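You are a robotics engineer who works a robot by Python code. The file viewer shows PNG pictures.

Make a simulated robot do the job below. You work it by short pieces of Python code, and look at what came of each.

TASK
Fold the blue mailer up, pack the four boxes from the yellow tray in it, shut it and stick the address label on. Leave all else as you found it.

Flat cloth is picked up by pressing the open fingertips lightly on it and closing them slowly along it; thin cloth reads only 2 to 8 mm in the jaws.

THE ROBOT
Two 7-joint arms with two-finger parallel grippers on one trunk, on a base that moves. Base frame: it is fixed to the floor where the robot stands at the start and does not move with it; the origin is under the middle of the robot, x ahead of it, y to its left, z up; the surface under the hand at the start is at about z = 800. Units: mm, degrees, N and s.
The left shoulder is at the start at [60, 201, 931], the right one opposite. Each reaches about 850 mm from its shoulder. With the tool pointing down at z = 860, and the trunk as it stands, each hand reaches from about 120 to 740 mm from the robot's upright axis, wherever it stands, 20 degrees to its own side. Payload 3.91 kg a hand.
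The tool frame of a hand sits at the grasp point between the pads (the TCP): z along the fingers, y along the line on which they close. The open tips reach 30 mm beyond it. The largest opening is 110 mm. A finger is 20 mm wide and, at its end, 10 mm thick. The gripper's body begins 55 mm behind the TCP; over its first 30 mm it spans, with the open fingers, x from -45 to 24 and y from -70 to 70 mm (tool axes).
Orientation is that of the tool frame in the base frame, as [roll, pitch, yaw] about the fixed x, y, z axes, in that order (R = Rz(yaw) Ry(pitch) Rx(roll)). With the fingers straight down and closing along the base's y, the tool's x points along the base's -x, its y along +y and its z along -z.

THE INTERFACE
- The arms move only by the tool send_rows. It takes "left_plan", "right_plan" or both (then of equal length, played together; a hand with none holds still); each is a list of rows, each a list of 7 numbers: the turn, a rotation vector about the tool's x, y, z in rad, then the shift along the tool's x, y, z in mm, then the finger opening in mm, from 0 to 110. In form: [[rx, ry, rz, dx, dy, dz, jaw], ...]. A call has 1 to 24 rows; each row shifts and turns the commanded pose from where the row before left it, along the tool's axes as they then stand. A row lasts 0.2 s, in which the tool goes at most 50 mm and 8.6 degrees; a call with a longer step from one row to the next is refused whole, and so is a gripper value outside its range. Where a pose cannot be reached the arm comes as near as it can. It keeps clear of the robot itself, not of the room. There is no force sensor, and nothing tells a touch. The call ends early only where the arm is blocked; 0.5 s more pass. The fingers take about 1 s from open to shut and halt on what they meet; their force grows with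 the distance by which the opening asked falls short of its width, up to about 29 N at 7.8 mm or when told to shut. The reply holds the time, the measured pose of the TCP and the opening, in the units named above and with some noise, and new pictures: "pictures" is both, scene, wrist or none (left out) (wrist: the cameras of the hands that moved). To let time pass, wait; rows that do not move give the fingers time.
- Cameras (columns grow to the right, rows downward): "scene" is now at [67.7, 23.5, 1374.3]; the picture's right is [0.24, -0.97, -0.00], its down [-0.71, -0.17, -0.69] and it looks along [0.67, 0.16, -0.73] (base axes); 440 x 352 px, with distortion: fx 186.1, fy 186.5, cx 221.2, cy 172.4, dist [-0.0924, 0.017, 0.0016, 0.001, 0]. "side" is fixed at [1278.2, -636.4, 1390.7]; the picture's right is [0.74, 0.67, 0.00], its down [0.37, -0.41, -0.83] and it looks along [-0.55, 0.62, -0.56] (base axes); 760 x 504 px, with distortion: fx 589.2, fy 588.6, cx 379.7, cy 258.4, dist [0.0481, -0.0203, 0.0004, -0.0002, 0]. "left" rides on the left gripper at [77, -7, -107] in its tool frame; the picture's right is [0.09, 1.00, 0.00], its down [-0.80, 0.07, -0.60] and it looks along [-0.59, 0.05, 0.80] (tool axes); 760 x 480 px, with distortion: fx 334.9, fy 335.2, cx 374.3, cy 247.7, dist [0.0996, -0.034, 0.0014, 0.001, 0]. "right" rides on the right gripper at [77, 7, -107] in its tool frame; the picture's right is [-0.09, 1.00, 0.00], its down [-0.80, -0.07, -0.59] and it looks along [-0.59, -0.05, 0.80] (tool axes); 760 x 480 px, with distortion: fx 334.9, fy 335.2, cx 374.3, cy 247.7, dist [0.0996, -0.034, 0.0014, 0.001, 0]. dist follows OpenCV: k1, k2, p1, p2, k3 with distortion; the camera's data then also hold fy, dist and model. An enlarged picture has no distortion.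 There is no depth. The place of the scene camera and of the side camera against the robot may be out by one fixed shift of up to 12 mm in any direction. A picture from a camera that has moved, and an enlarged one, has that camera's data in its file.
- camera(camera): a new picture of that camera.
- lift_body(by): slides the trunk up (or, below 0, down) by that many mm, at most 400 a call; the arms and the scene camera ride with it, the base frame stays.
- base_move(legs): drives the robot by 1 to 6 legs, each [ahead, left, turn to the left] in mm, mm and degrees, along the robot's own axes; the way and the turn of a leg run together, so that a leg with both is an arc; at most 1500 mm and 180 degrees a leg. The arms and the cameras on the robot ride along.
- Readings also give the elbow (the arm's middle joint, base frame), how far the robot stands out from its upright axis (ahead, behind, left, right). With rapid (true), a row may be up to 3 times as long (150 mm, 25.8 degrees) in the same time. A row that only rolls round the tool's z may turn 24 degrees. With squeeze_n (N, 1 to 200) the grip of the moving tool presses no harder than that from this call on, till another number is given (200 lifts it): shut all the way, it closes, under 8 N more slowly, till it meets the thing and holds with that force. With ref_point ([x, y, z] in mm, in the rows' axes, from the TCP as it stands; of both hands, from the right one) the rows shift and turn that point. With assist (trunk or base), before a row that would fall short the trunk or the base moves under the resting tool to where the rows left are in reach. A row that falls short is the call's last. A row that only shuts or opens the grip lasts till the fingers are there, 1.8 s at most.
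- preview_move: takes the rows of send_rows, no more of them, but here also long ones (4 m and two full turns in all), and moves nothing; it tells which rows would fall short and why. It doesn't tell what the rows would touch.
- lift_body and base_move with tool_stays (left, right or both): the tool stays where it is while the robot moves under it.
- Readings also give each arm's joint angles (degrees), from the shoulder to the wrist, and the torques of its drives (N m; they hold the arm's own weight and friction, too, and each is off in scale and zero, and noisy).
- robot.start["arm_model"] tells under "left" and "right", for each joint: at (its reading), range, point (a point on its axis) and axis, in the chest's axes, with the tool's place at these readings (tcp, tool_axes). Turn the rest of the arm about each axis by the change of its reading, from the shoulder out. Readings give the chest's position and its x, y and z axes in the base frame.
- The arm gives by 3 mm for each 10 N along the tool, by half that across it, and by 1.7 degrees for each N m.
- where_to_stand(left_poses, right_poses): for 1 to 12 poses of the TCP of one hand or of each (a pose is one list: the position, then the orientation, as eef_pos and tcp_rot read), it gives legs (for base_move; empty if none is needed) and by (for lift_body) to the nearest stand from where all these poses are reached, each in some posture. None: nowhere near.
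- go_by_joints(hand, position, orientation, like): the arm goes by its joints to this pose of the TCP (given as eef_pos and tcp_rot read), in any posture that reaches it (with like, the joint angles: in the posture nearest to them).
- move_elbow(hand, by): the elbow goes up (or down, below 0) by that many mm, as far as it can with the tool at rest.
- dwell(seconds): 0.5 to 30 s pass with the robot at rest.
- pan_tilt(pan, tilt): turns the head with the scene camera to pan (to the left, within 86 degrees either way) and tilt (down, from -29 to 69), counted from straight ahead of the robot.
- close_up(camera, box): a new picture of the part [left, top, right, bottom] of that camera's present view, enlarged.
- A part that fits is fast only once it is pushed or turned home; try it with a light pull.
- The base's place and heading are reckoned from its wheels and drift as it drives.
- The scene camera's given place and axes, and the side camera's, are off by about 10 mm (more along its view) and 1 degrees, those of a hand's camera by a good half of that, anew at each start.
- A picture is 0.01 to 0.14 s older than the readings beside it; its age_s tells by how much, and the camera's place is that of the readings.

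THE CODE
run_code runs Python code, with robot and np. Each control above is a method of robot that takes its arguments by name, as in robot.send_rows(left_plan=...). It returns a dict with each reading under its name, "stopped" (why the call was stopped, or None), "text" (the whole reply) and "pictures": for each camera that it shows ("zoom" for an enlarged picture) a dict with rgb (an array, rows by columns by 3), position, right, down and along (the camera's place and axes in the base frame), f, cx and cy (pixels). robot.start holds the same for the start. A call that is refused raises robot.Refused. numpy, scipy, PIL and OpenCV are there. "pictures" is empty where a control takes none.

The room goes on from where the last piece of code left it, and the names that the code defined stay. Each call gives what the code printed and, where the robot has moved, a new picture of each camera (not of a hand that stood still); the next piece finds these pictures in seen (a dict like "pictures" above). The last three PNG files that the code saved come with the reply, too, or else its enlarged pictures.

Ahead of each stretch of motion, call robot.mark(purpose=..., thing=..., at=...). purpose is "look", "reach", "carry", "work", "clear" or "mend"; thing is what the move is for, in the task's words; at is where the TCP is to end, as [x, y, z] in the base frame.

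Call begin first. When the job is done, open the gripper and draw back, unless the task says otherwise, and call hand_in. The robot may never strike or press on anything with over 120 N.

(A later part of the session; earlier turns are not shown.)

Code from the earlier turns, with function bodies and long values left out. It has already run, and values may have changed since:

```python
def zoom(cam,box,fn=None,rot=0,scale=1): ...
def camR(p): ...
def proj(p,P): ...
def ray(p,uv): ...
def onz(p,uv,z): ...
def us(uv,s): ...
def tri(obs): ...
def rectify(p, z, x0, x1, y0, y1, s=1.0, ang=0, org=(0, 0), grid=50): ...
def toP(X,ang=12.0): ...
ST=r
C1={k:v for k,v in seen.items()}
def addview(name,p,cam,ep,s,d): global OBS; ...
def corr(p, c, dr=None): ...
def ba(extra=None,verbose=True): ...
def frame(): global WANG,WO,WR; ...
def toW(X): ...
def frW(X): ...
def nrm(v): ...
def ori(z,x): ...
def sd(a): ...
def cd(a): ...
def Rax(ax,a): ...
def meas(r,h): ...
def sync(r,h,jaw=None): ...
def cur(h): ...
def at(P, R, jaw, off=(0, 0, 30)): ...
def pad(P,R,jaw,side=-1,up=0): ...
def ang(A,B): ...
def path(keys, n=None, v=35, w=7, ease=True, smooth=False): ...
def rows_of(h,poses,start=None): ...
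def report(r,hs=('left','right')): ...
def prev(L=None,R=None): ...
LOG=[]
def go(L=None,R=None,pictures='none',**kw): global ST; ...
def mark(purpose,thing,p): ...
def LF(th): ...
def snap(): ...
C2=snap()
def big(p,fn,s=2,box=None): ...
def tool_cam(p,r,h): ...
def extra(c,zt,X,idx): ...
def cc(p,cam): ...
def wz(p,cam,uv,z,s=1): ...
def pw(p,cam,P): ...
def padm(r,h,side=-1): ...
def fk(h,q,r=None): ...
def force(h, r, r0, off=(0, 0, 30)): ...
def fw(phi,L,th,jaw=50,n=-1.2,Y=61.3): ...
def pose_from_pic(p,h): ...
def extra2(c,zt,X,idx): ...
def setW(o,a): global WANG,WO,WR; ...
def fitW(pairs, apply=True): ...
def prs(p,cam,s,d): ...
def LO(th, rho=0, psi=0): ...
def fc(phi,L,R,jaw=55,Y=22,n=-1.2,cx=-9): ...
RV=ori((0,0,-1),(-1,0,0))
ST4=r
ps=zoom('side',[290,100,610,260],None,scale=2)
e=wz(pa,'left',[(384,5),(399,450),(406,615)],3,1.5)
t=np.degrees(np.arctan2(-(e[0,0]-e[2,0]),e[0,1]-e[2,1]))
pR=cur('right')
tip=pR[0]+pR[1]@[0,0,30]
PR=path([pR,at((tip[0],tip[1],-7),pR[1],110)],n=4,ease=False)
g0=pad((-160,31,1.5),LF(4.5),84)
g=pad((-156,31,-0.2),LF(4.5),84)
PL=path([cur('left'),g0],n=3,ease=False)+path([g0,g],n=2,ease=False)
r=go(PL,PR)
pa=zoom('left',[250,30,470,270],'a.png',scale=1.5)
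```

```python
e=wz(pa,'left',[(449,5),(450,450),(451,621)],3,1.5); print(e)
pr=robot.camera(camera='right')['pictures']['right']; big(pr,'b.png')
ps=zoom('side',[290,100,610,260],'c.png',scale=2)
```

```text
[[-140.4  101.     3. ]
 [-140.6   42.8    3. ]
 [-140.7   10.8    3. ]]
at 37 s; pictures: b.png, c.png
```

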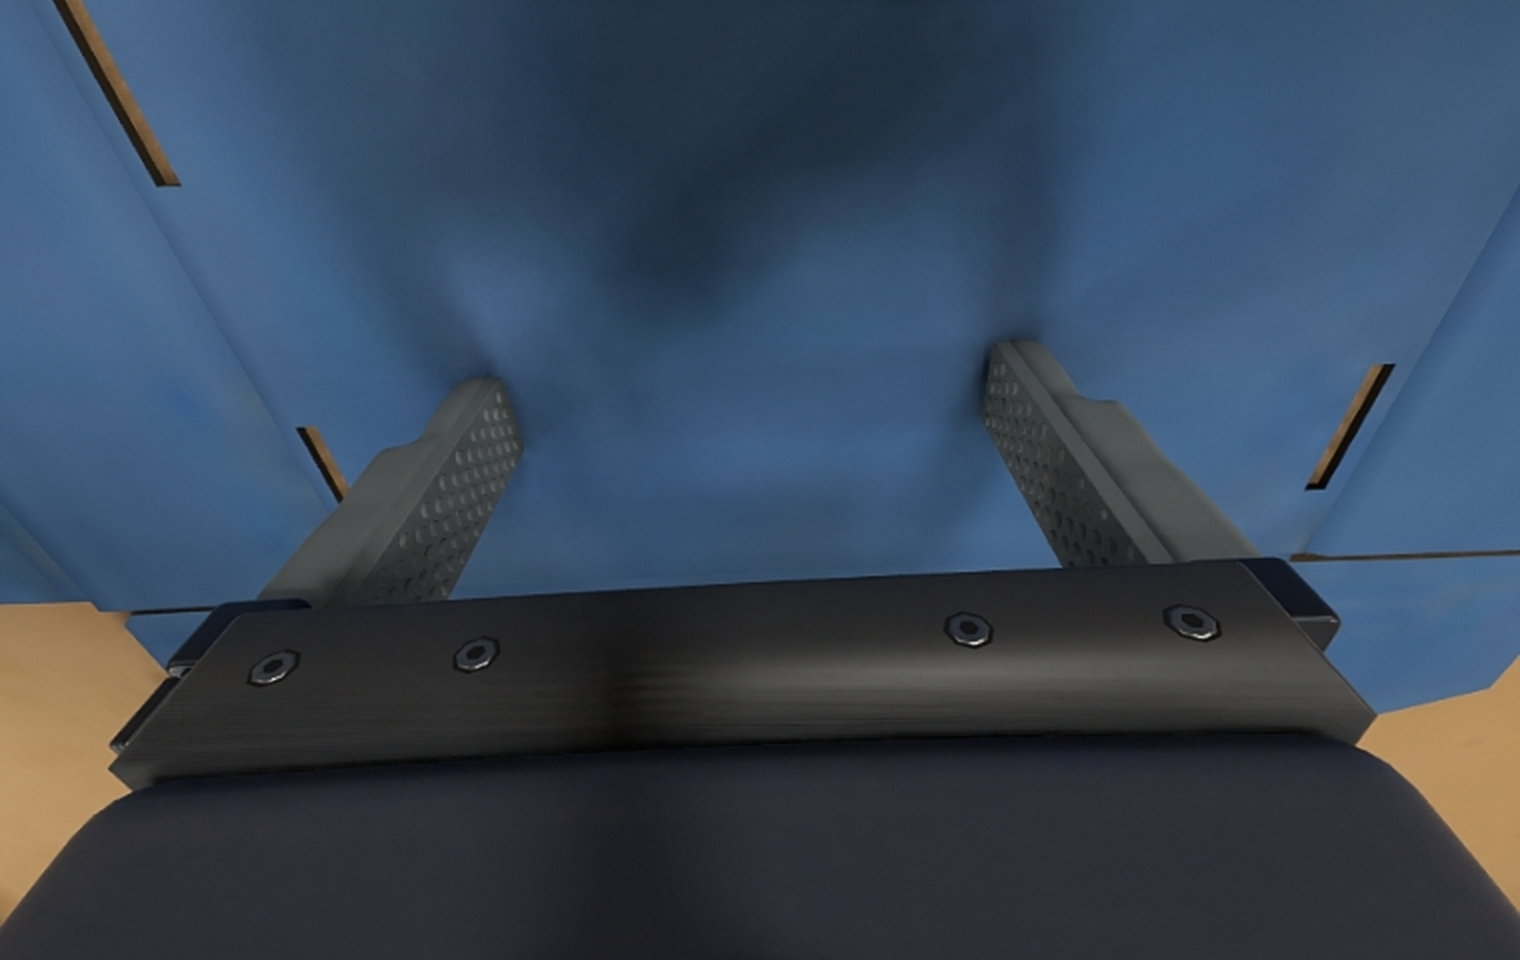

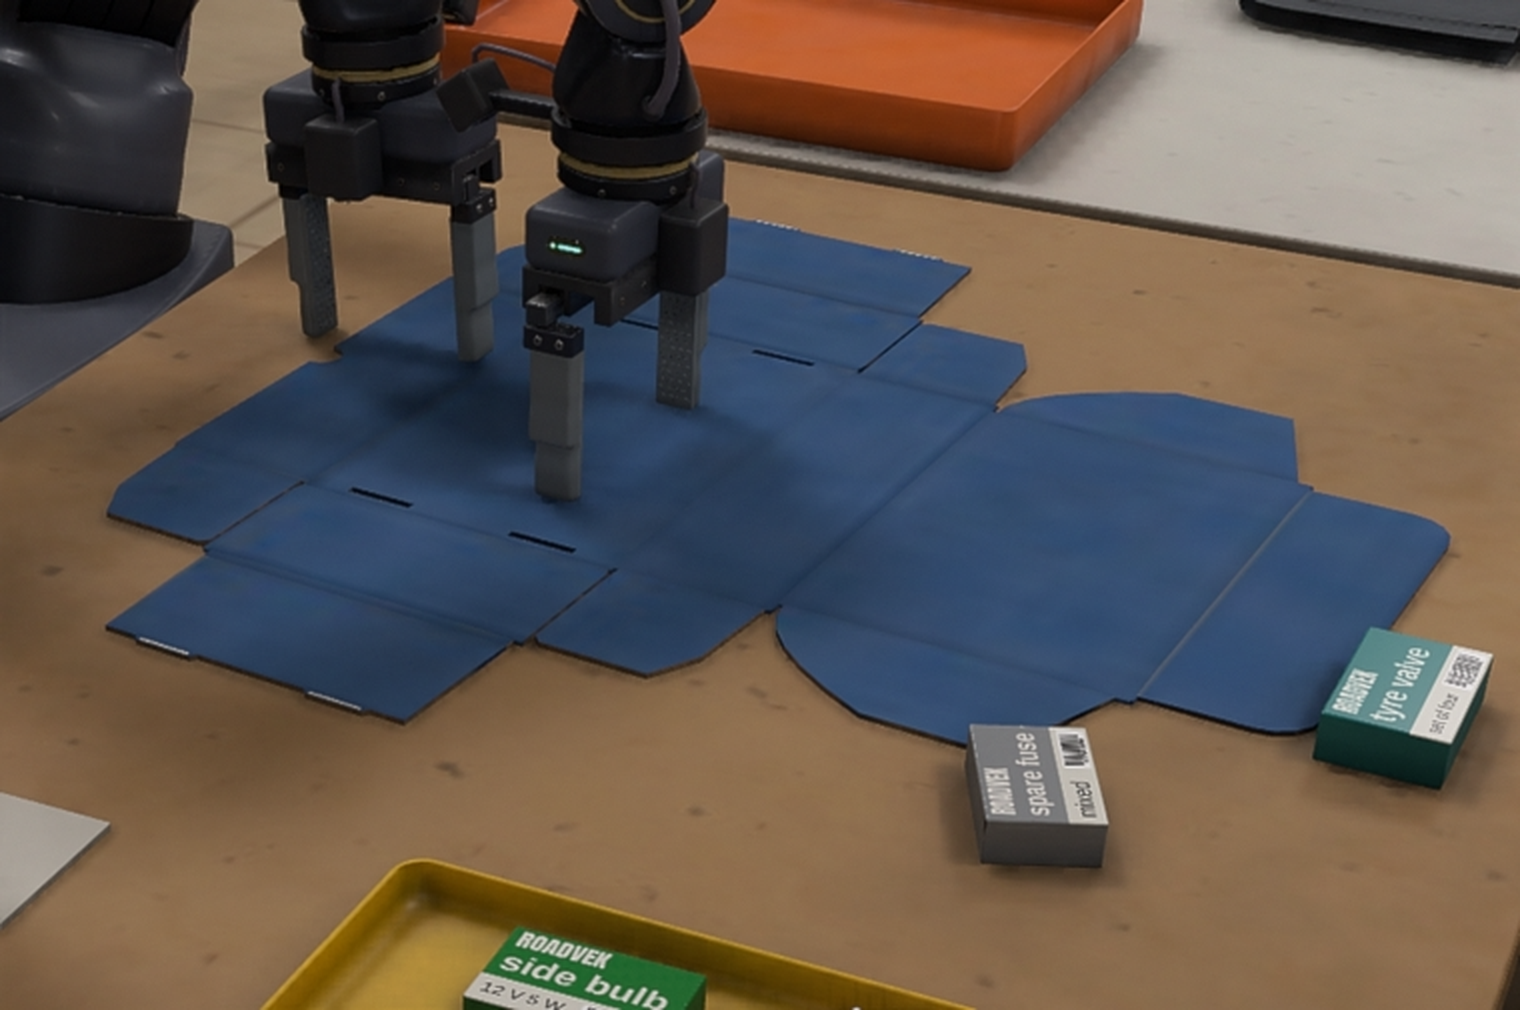

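```python
fitW(prs(pr,'right',2,dict(sRnf=(169,186),sRfn=(305,427),sLfn=(1387,364),sLff=(1314,489))),False)
fitW(prs(ps,'side',2,dict(sRnn=(352,489),sRff=(576,549),sLff=(813,363),iRn=(106,625),iRf=(404,719),iLf=(971,267),wLf=(1294,420))),False)
setW(frW([17.0,0.0,0]),WANG)
print(WO,WANG)
psc=C1['scene']
print('edge scene',wz(psc,'scene',[(100,249),(150,249.5),(220,249),(300,245),(360,241)],0))
print('edge left',wz(C2['z_left'],'left',[(123,2),(60,205),(3,405)],0,2))
pz=zoom('scene',[150,215,290,300],'a.png',scale=3)
print('robot',toW([11.8,252.7,800]))
```

```text
shift [16.  -0.6] turn -0.30 res [1.9 1.5 1.  2.3]
shift [16.1 -0.2] turn -0.21 res [0.7 1.3 0.9 0.2 0.5 0.8 1.6]
[487.1 352.9 799.9] 9.599291659132817
edge scene [[-295.2  345.8    0. ]
 [-284.5  191.3    0. ]
 [-271.   -14.3    0. ]
 [-252.1 -252.5    0. ]
 [-238.  -447.5    0. ]]
edge left [[-272.9   86.9    0. ]
 [-268.4   33.9    0. ]
 [-261.6  -32.2    0. ]]
robot [-485.3  -19.5    0.1]
at 37 s; pictures: a.png
```

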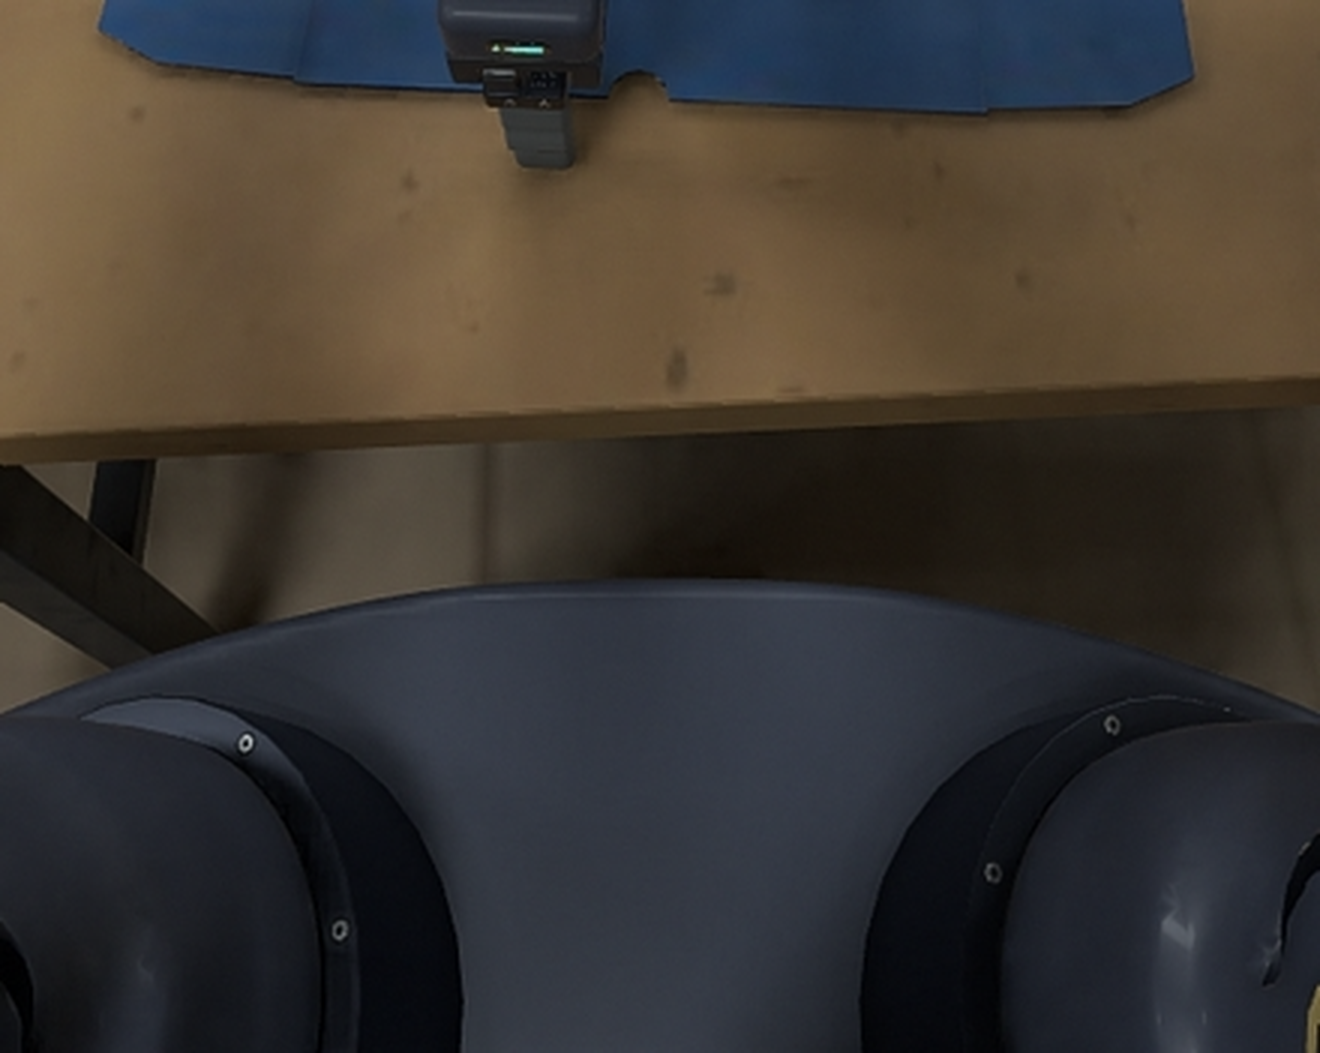

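```python
E=wz(pz,'scene',[(5,437),(330,421),(660,405),(1000,389),(1315,375)],0,3); print(E)
for z in (-10,-40): print(z,wz(pz,'scene',[(500,586),(660,579),(850,583)],z,3))
EB=frW(E); d=EB[0]-EB[-1]; print('edge heading',np.degrees(np.arctan2(-d[0],d[1])))
pz2=zoom('side',[230,90,350,190],'a.png',scale=2)
```

```text
[[-283.9  196.3    0. ]
 [-274.4   93.1    0. ]
 [-264.8  -13.     0. ]
 [-254.9 -123.6    0. ]
 [-245.9 -227.3    0. ]]
-10 [[-318.3   34.2  -10. ]
 [-314.1  -15.4  -10. ]
 [-312.7  -74.4  -10. ]]
-40 [[-313.    37.2  -40. ]
 [-308.6  -15.   -40. ]
 [-307.1  -77.1  -40. ]]
edge heading 14.72488214817296
at 37 s; pictures: a.png
```

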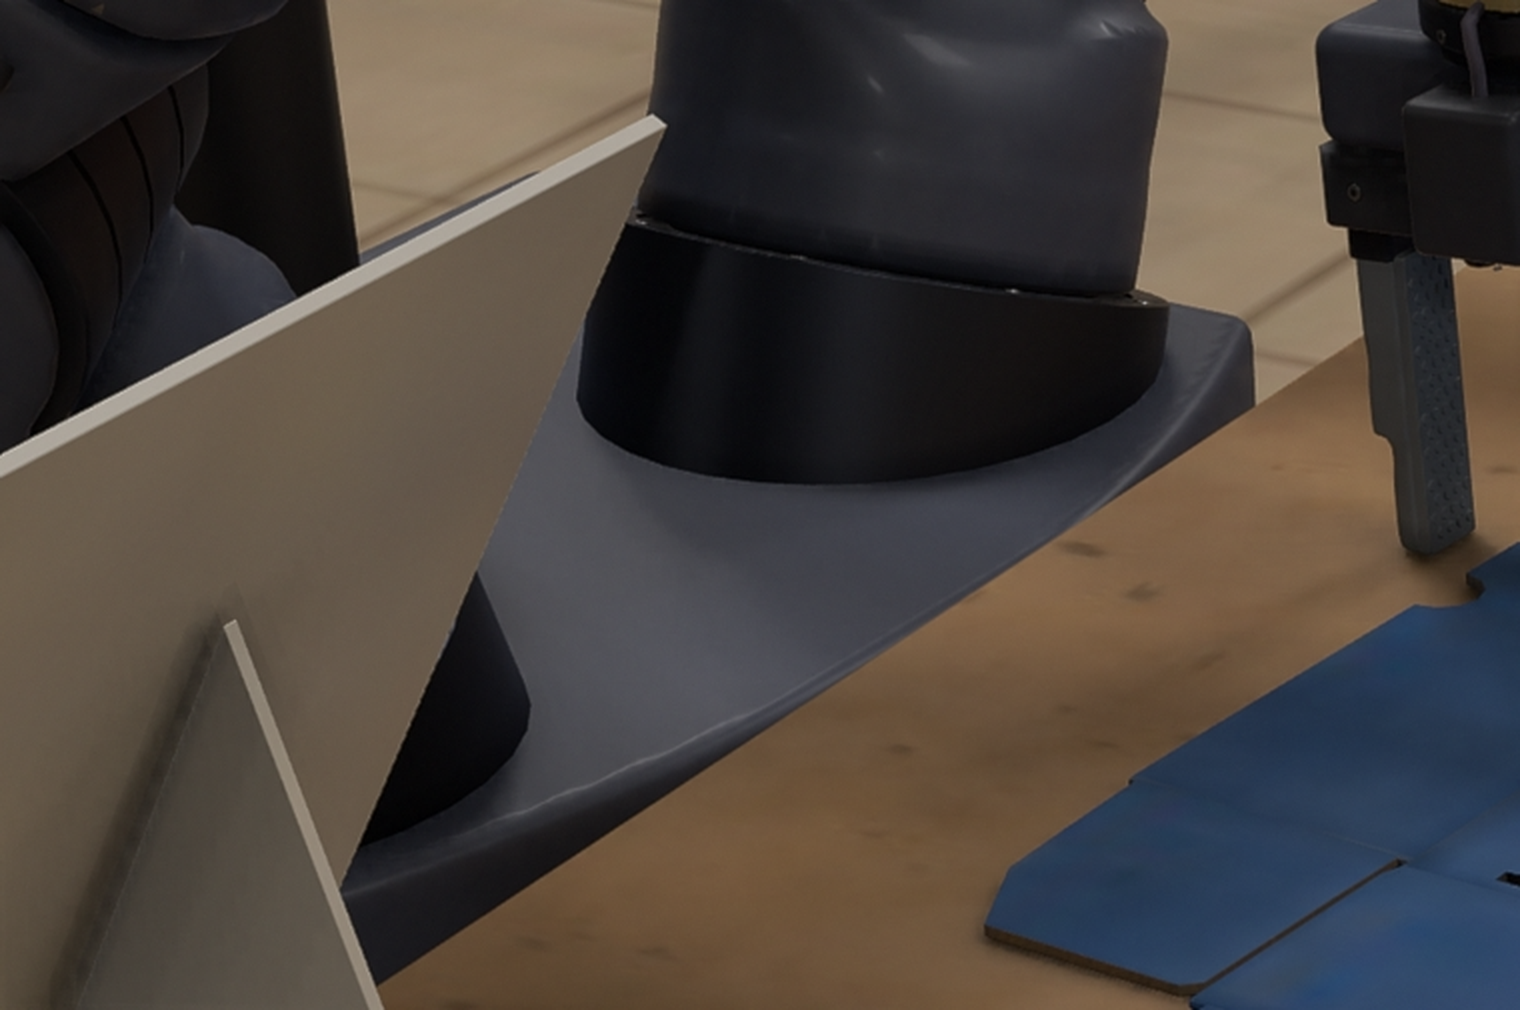

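```python
Q=Rax((0,0,1),2.4); dv=np.array([-282,31,0])-Q@np.array([-157.5,45,0]); print(dv)
def mv(ps_): return (Q@ps_[0]+dv,Q@ps_[1],ps_[2])
pR=cur('right'); r1=(pR[0]+[0,0,5.5],pR[1],110); r2=mv(r1)
PR=path([pR,r1],n=2,ease=False)+[r1]+path([r1,r2],n=9)
pL=cur('left'); l1=(pL[0]+[-8,0,22],pL[1],80); l2=mv(pad((-167,45,14),LF(15),75))
PL=path([pL,l1],n=2,ease=False)+path([l1,l2],n=9)
prev(PL,PR)
mark('carry','blue mailer',r2[0])
r=go(PL,PR)
setW(frW(dv),WANG+2.4); report(r)
pr=robot.camera(camera='right')['pictures']['right']; big(pr,'b.png')
pl=robot.camera(camera='left')['pictures']['left']; big(pl,'a.png')
ps=zoom('side',[240,90,560,250],'c.png',scale=2)
```

```text
[-122.8   -7.4    0. ]
preview 12 every row is in reach
left tcp [-265.    30.7   51.2] err [-1.9 -1.  -1.5] rot err [ 0.1 -0.8  0.3] jaw 75.6 q [-58  12   3 140 -36  44  -2] tau [-1.8 -3.   0.8 -4.6 -0.1  0.1  0. ]
right tcp [-95.9 -23.2  33.8] err [2.1 1.4 5.3] rot err [ 0.  -0.7  0.4] jaw 109.7 q [-25  34  10 107 -29  54  53] tau [-2.5 -4.   1.7  0.6  0.9  0.7  0.2]
t 41.1 chest z 929.8 stopped None
left tcp [-140.5   44.    51.2] err [-2.  -1.  -1.5] rot err [ 0.1 -0.8  0.3] jaw 75.6 q [-58  12   3 140 -36  44  -2] tau [-1.8 -3.   0.8 -4.6 -0.1  0.1  0. ]
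right tcp [ 26.2 -16.9  33.8] err [2.2 1.3 5.3] rot err [ 0.  -0.7  0.4] jaw 109.7 q [-25  34  10 107 -29  54  53] tau [-2.5 -4.   1.7  0.6  0.9  0.7  0.2]
t 41.1 chest z 929.8 stopped None
at 41 s; pictures: scene, right, left, side, b.png, a.png, c.png
```

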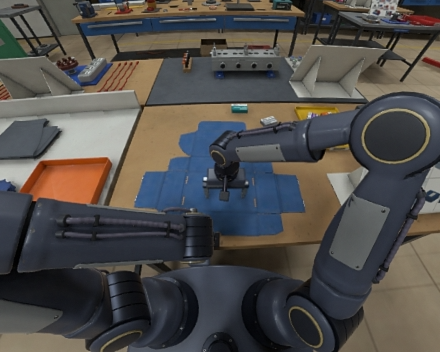

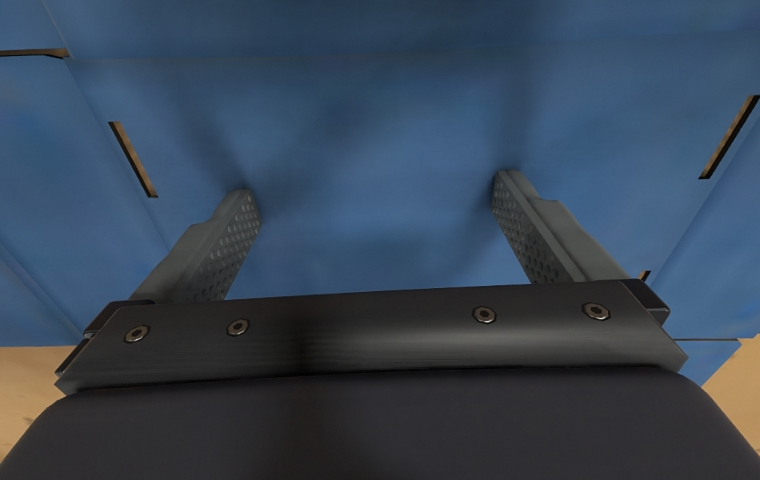

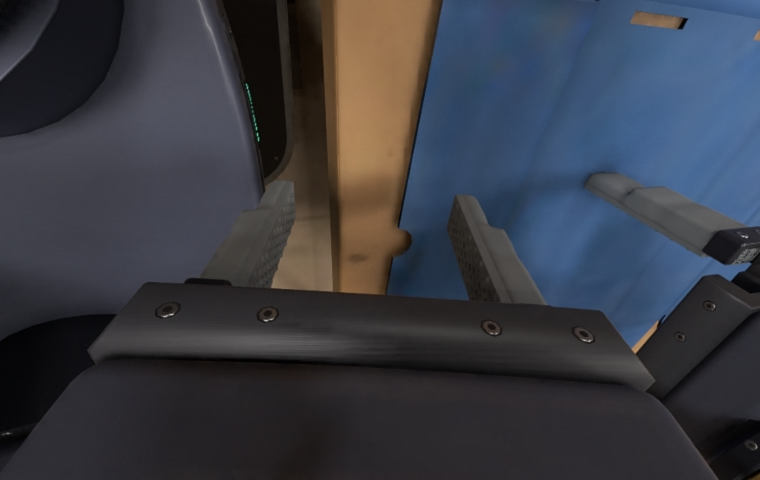

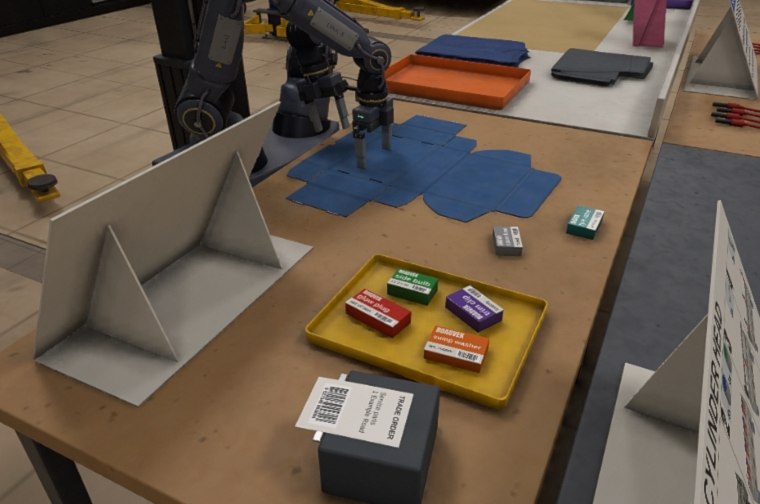

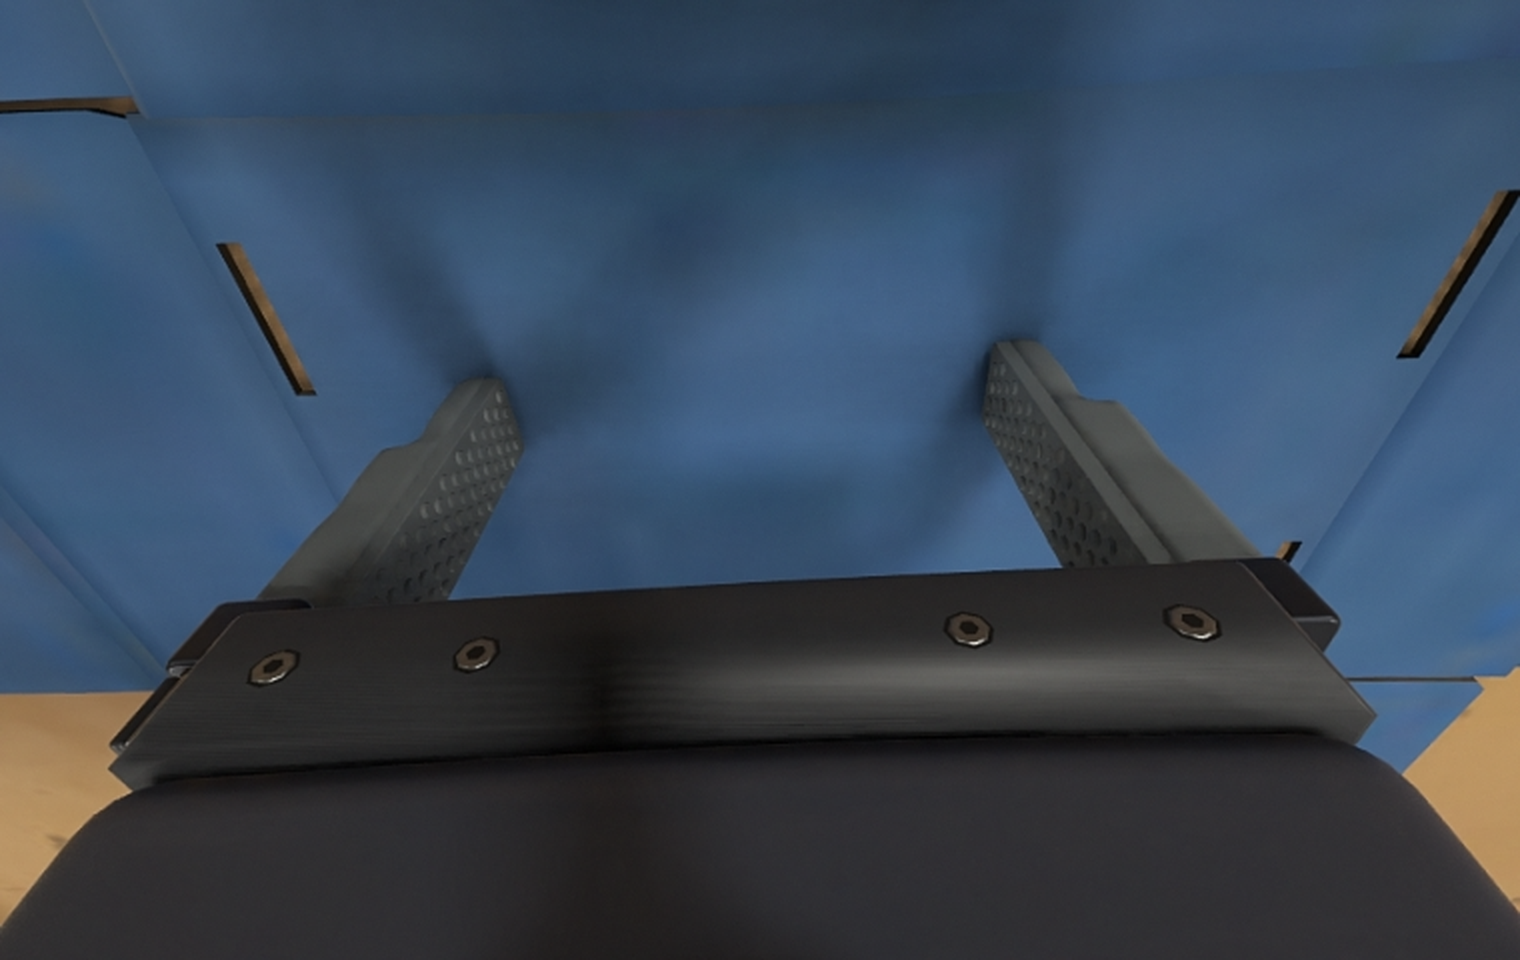

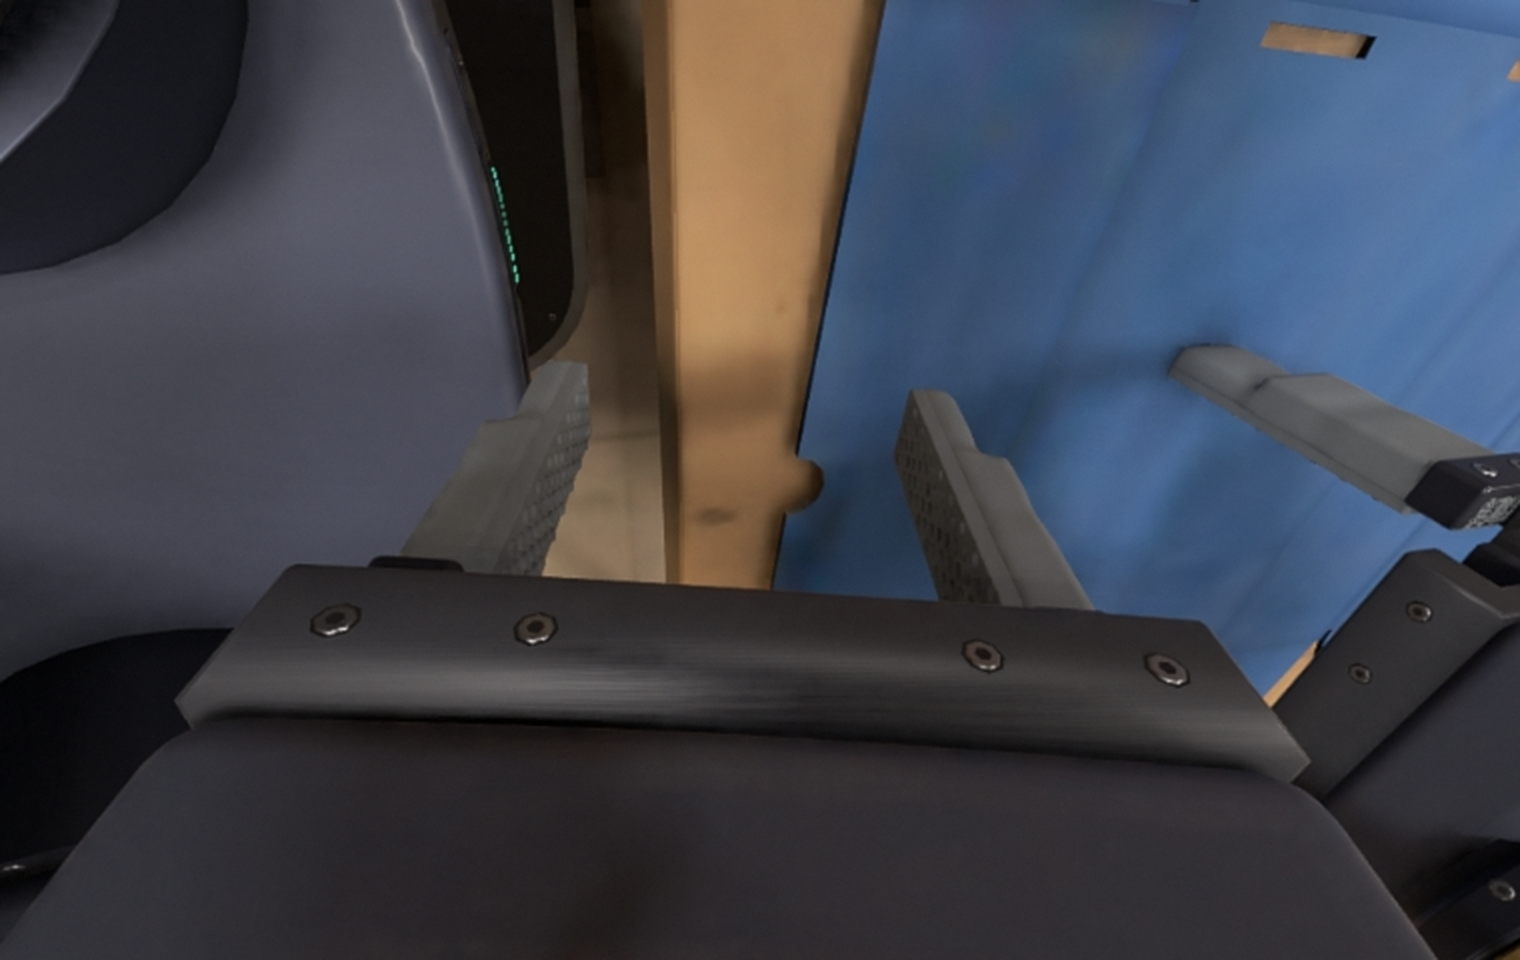

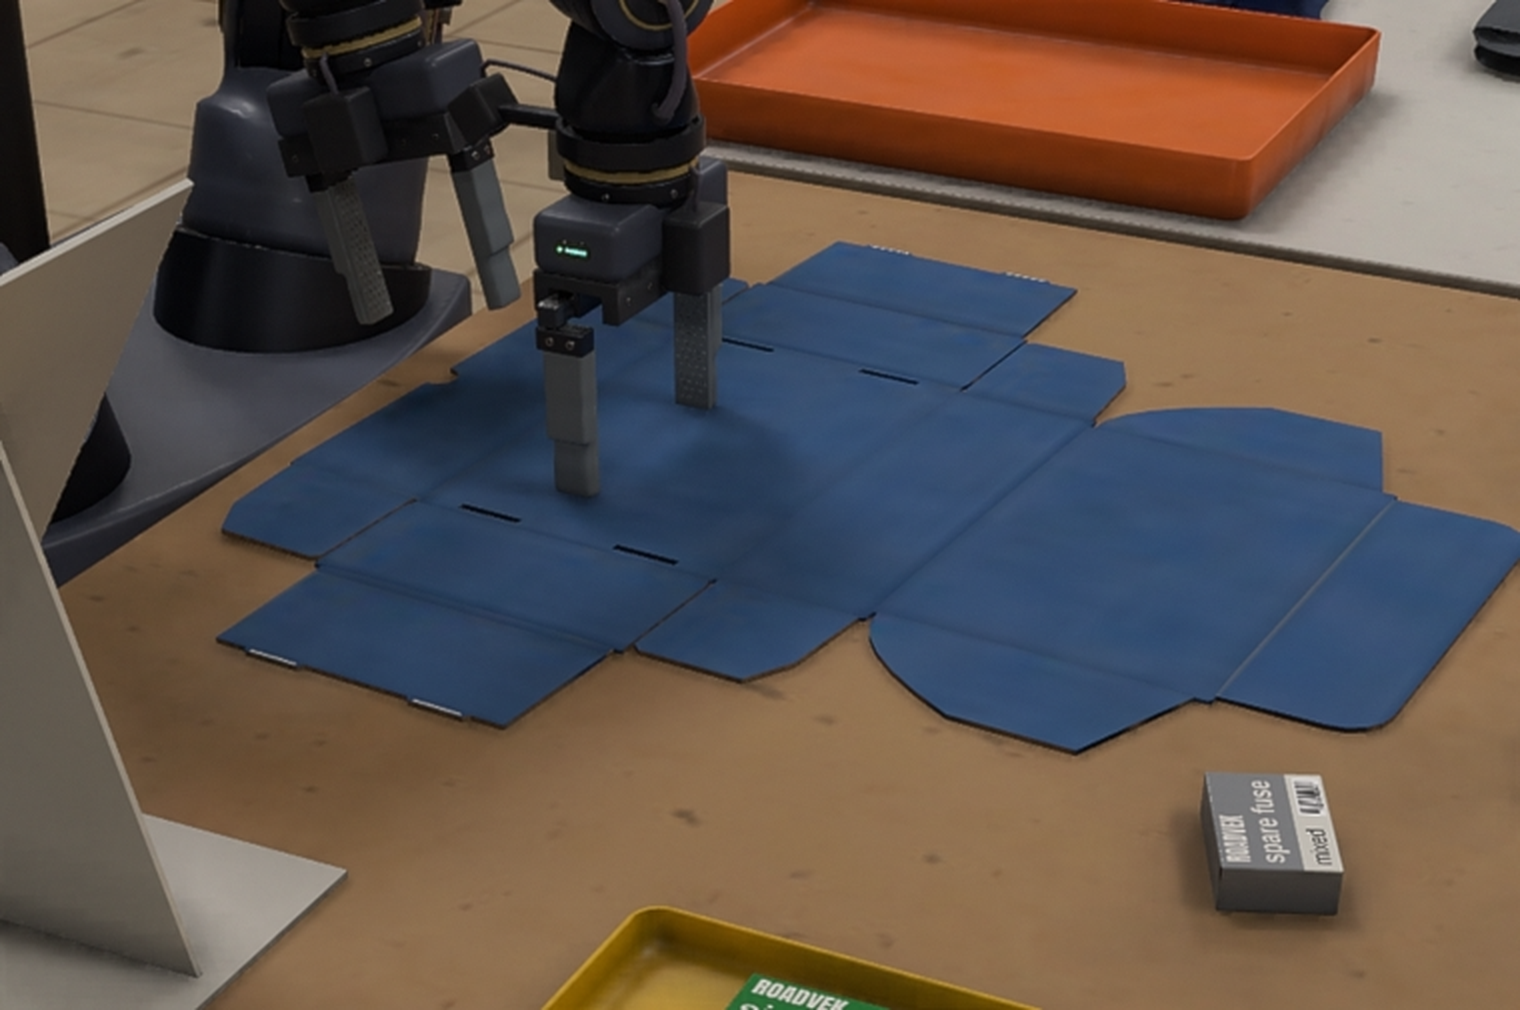

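```python
A=prs(pr,'right',2,dict(sRnn=(229,243),sRnf=(306,395),sLnn=(1510,190),sLnf=(1408,358),sLfn=(1293,541)))
B=prs(pl,'left',2,dict(sLnn=(1266,34),sLnf=(1370,47),nL=(796,455),nR=(784,514)))
C=prs(ps,'side',2,dict(sRnn=(462,506),sRff=(678,562),sLff=(918,382),iRn=(217,638),iRf=(503,724),iLf=(1077,290),iLn=(837,242),wLf=(1381,432)))
fitW(A,False);fitW(B,False);fitW(C,False)
Wt=(WO.copy(),WANG)
fitW(A+B+C)
print('table edge',wz(pl,'left',[(671,5),(677,300),(680,580)],0,2), toW(EB))
```

```text
shift [49.8  2.4] turn -1.60 res [1.5 1.5 1.1 1.  1.1]
shift [51.8  2.7] turn -1.18 res [0.9 0.4 0.3 1. ]
shift [50.1  2.6] turn -1.50 res [0.6 0.9 0.9 0.2 0.2 1.  0.5 0.6]
shift [50.3  2.4] turn -1.50 res [1.7 1.7 1.  1.  1.4 1.6 1.1 1.5 1.7 0.3 1.1 1.2 0.3 0.5 0.8 0.8 0.6]
table edge [[-199.5  114.     0. ]
 [-195.6   57.     0. ]
 [-189.3  -39.3    0. ]] [[-208.2  202.4    0. ]
 [-200.4   99.     0. ]
 [-192.4   -7.2    0. ]
 [-184.2 -117.9    0. ]
 [-176.8 -221.7    0. ]]
at 41 s; pictures: none, as the robot has not moved
```

```python
Q=Rax((0,0,1),1.5); dv=np.array([-209.5,45-2,0])-Q@np.array([-157.5,45,0]); print(dv)
pR=cur('right'); r1=(pR[0]+[0,0,-3],pR[1],110); r2=mv(r1)
PR=[r1]+path([r1,r2],n=10)
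prev(None,PR)
mark('carry','blue mailer',r2[0])
r=go(None,PR)
setW(frW(dv),WANG+1.5); report(r)
pr=robot.camera(camera='right')['pictures']['right']; big(pr,'b.png')
pl=robot.camera(camera='left')['pictures']['left']; big(pl,'a.png')
```

```text
[-50.9   2.1   0. ]
preview 11 every row is in reach
left tcp [-192.    36.5   51.2] err [-2.  -1.1 -1.5] rot err [ 0.1 -0.8  0.3] jaw 75.6 q [-58  12   3 140 -36  44  -2] tau [-1.5 -3.9  0.9 -4.5 -0.2  0.1  0. ]
right tcp [-73.7 -20.4  33.9] err [ 2.3 -0.5  8.4] rot err [ 0.2 -1.  -0.1] jaw 109.4 q [-29  30  11 115 -29  51  58] tau [-2.2  0.5  1.2  3.6  1.4  0.8  0.1]
t 43.5 chest z 929.8 stopped None
left tcp [-140.1   38.    51.2] err [-2.1 -1.  -1.5] rot err [ 0.1 -0.8  0.3] jaw 75.6 q [-58  12   3 140 -36  44  -2] tau [-1.5 -3.9  0.9 -4.5 -0.2  0.1  0. ]
right tcp [-23.5 -21.9  33.9] err [ 2.3 -0.6  8.4] rot err [ 0.1 -1.  -0.1] jaw 109.4 q [-29  30  11 115 -29  51  58] tau [-2.2  0.5  1.2  3.6  1.4  0.8  0.1]
t 43.5 chest z 929.8 stopped None
at 44 s; pictures: scene, right, side, b.png, a.png
```

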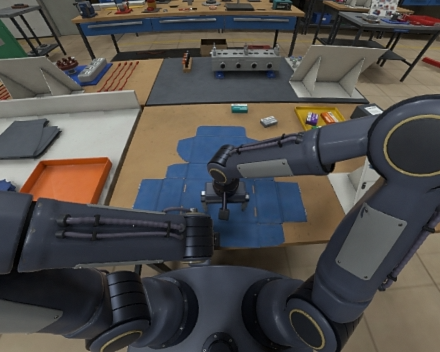

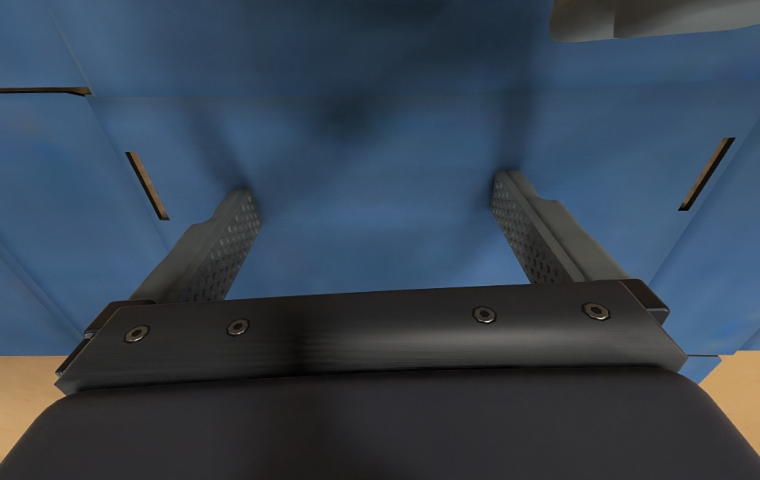

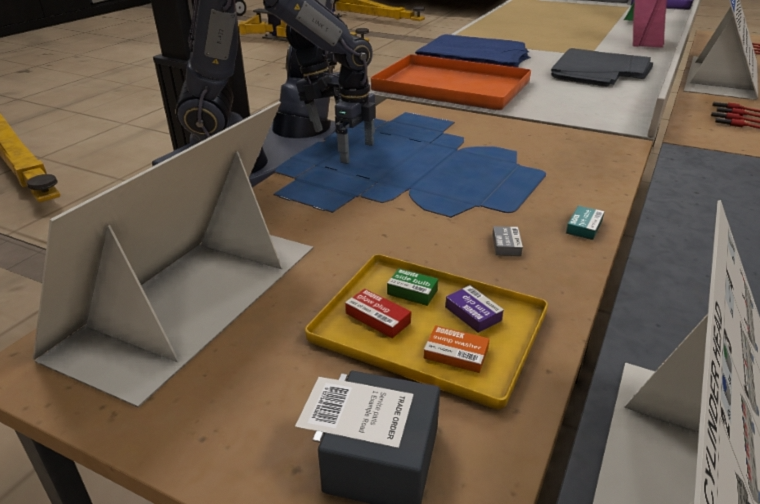

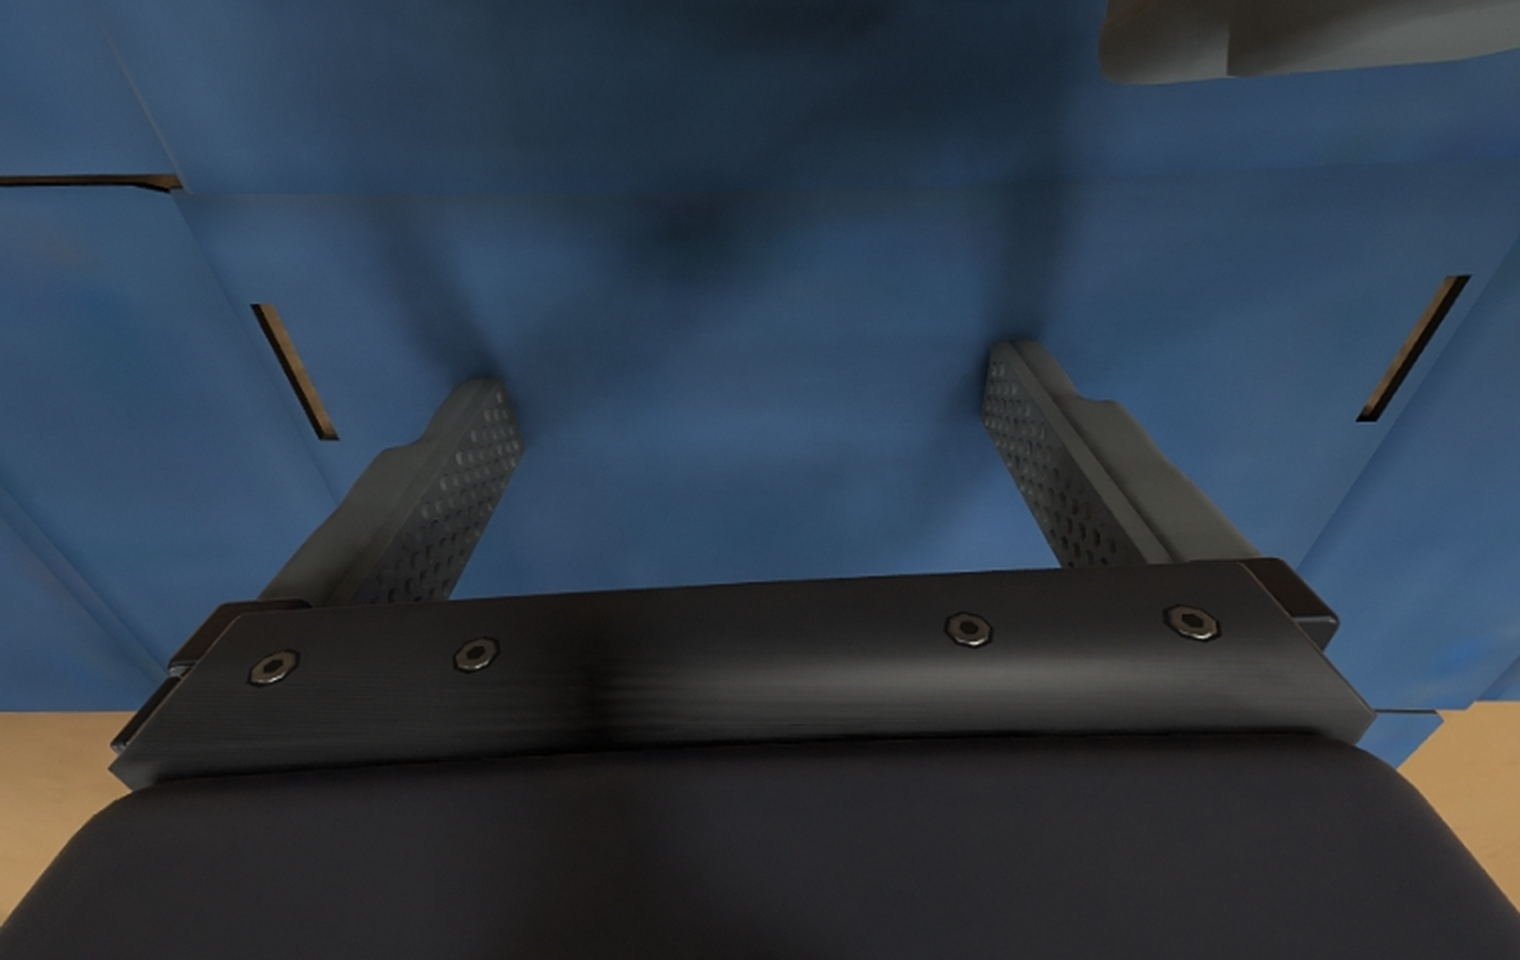

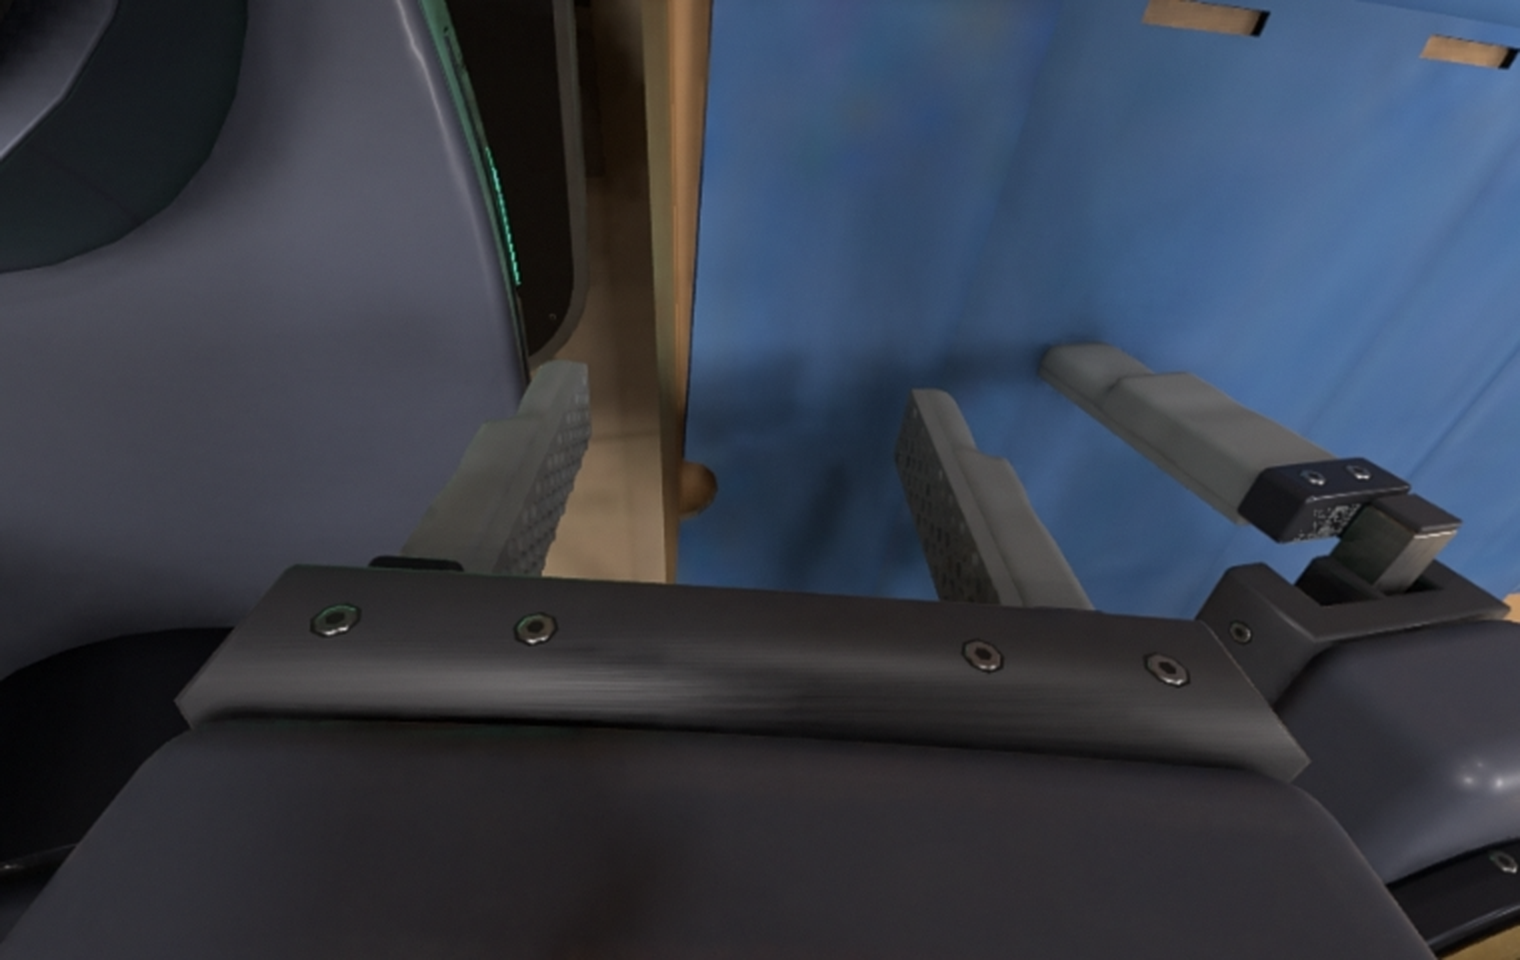

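```python
print('F drag',force('right',ST,LOG[-2][2]))
A=prs(pr,'right',2,dict(sRnn=(262,304),sRnf=(329,440),sLnn=(1459,275),sLnf=(1367,421)))
B=prs(pl,'left',2,dict(sLnn=(1148,11),sLnf=(1263,23),sLfn=(1426,47),sLff=(1511,57),nL=(682,459),nR=(679,519)))
fitW(A,False);fitW(B,False);fitW(A+B)
print(toW(EB)); print(cur('right')[0])
h0=cur('right'); t0=h0[0]+h0[1]@[0,0,30]
h1=at((t0[0],t0[1],10),RV,110); h2=at((48,-22,10),RV,110); h3=at((48,-22,-3),RV,110); h4=at((24,-22,-3),RV,110)
PR=path([h0,h1],n=2,ease=False)+path([h1,h2],n=4)+path([h2,h3],n=3,ease=False)+path([h3,h4],n=6)
prev(None,PR)
mark('carry','blue mailer',h4[0])
r=go(None,PR)
pl=robot.camera(camera='left')['pictures']['left']; big(pl,'a.png')
```

```text
F drag [ -2.1   1.3 -12. ]
shift [14.6 -0.4] turn -1.40 res [1.9 1.9 2.  1.8]
shift [17.2 -0.7] turn -0.98 res [1.2 0.6 1.2 0.9 1.  0.7]
shift [15.8 -0.8] turn -1.36 res [2.6 2.7 1.8 2.  1.7 0.6 1.8 0.7 1.6 1.8]
[[-172.7  201.     0. ]
 [-165.1   97.6    0. ]
 [-157.4   -8.6    0. ]
 [-149.5 -119.4    0. ]
 [-142.3 -223.2    0. ]]
[-41.1 -21.6  25.5]
preview 15 every row is in reach
left tcp [-157.1   35.2   51.2] err [-2.3 -0.9 -1.5] rot err [ 0.1 -0.8  0.3] jaw 75.6 q [-58  12   3 140 -36  44  -2] tau [-1.4 -3.7  0.5 -4.7 -0.2  0.1  0. ]
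right tcp [ 26.9 -21.6  32.3] err [2.9 0.4 5.3] rot err [ 0.  -0.7  0.3] jaw 109.5 q [-24  36  10 104 -29  55  53] tau [-2.8 -2.7  1.4  1.4  0.9  0.7  0.3]
t 46.9 chest z 929.9 stopped None
at 47 s; pictures: scene, right, side, a.png
```

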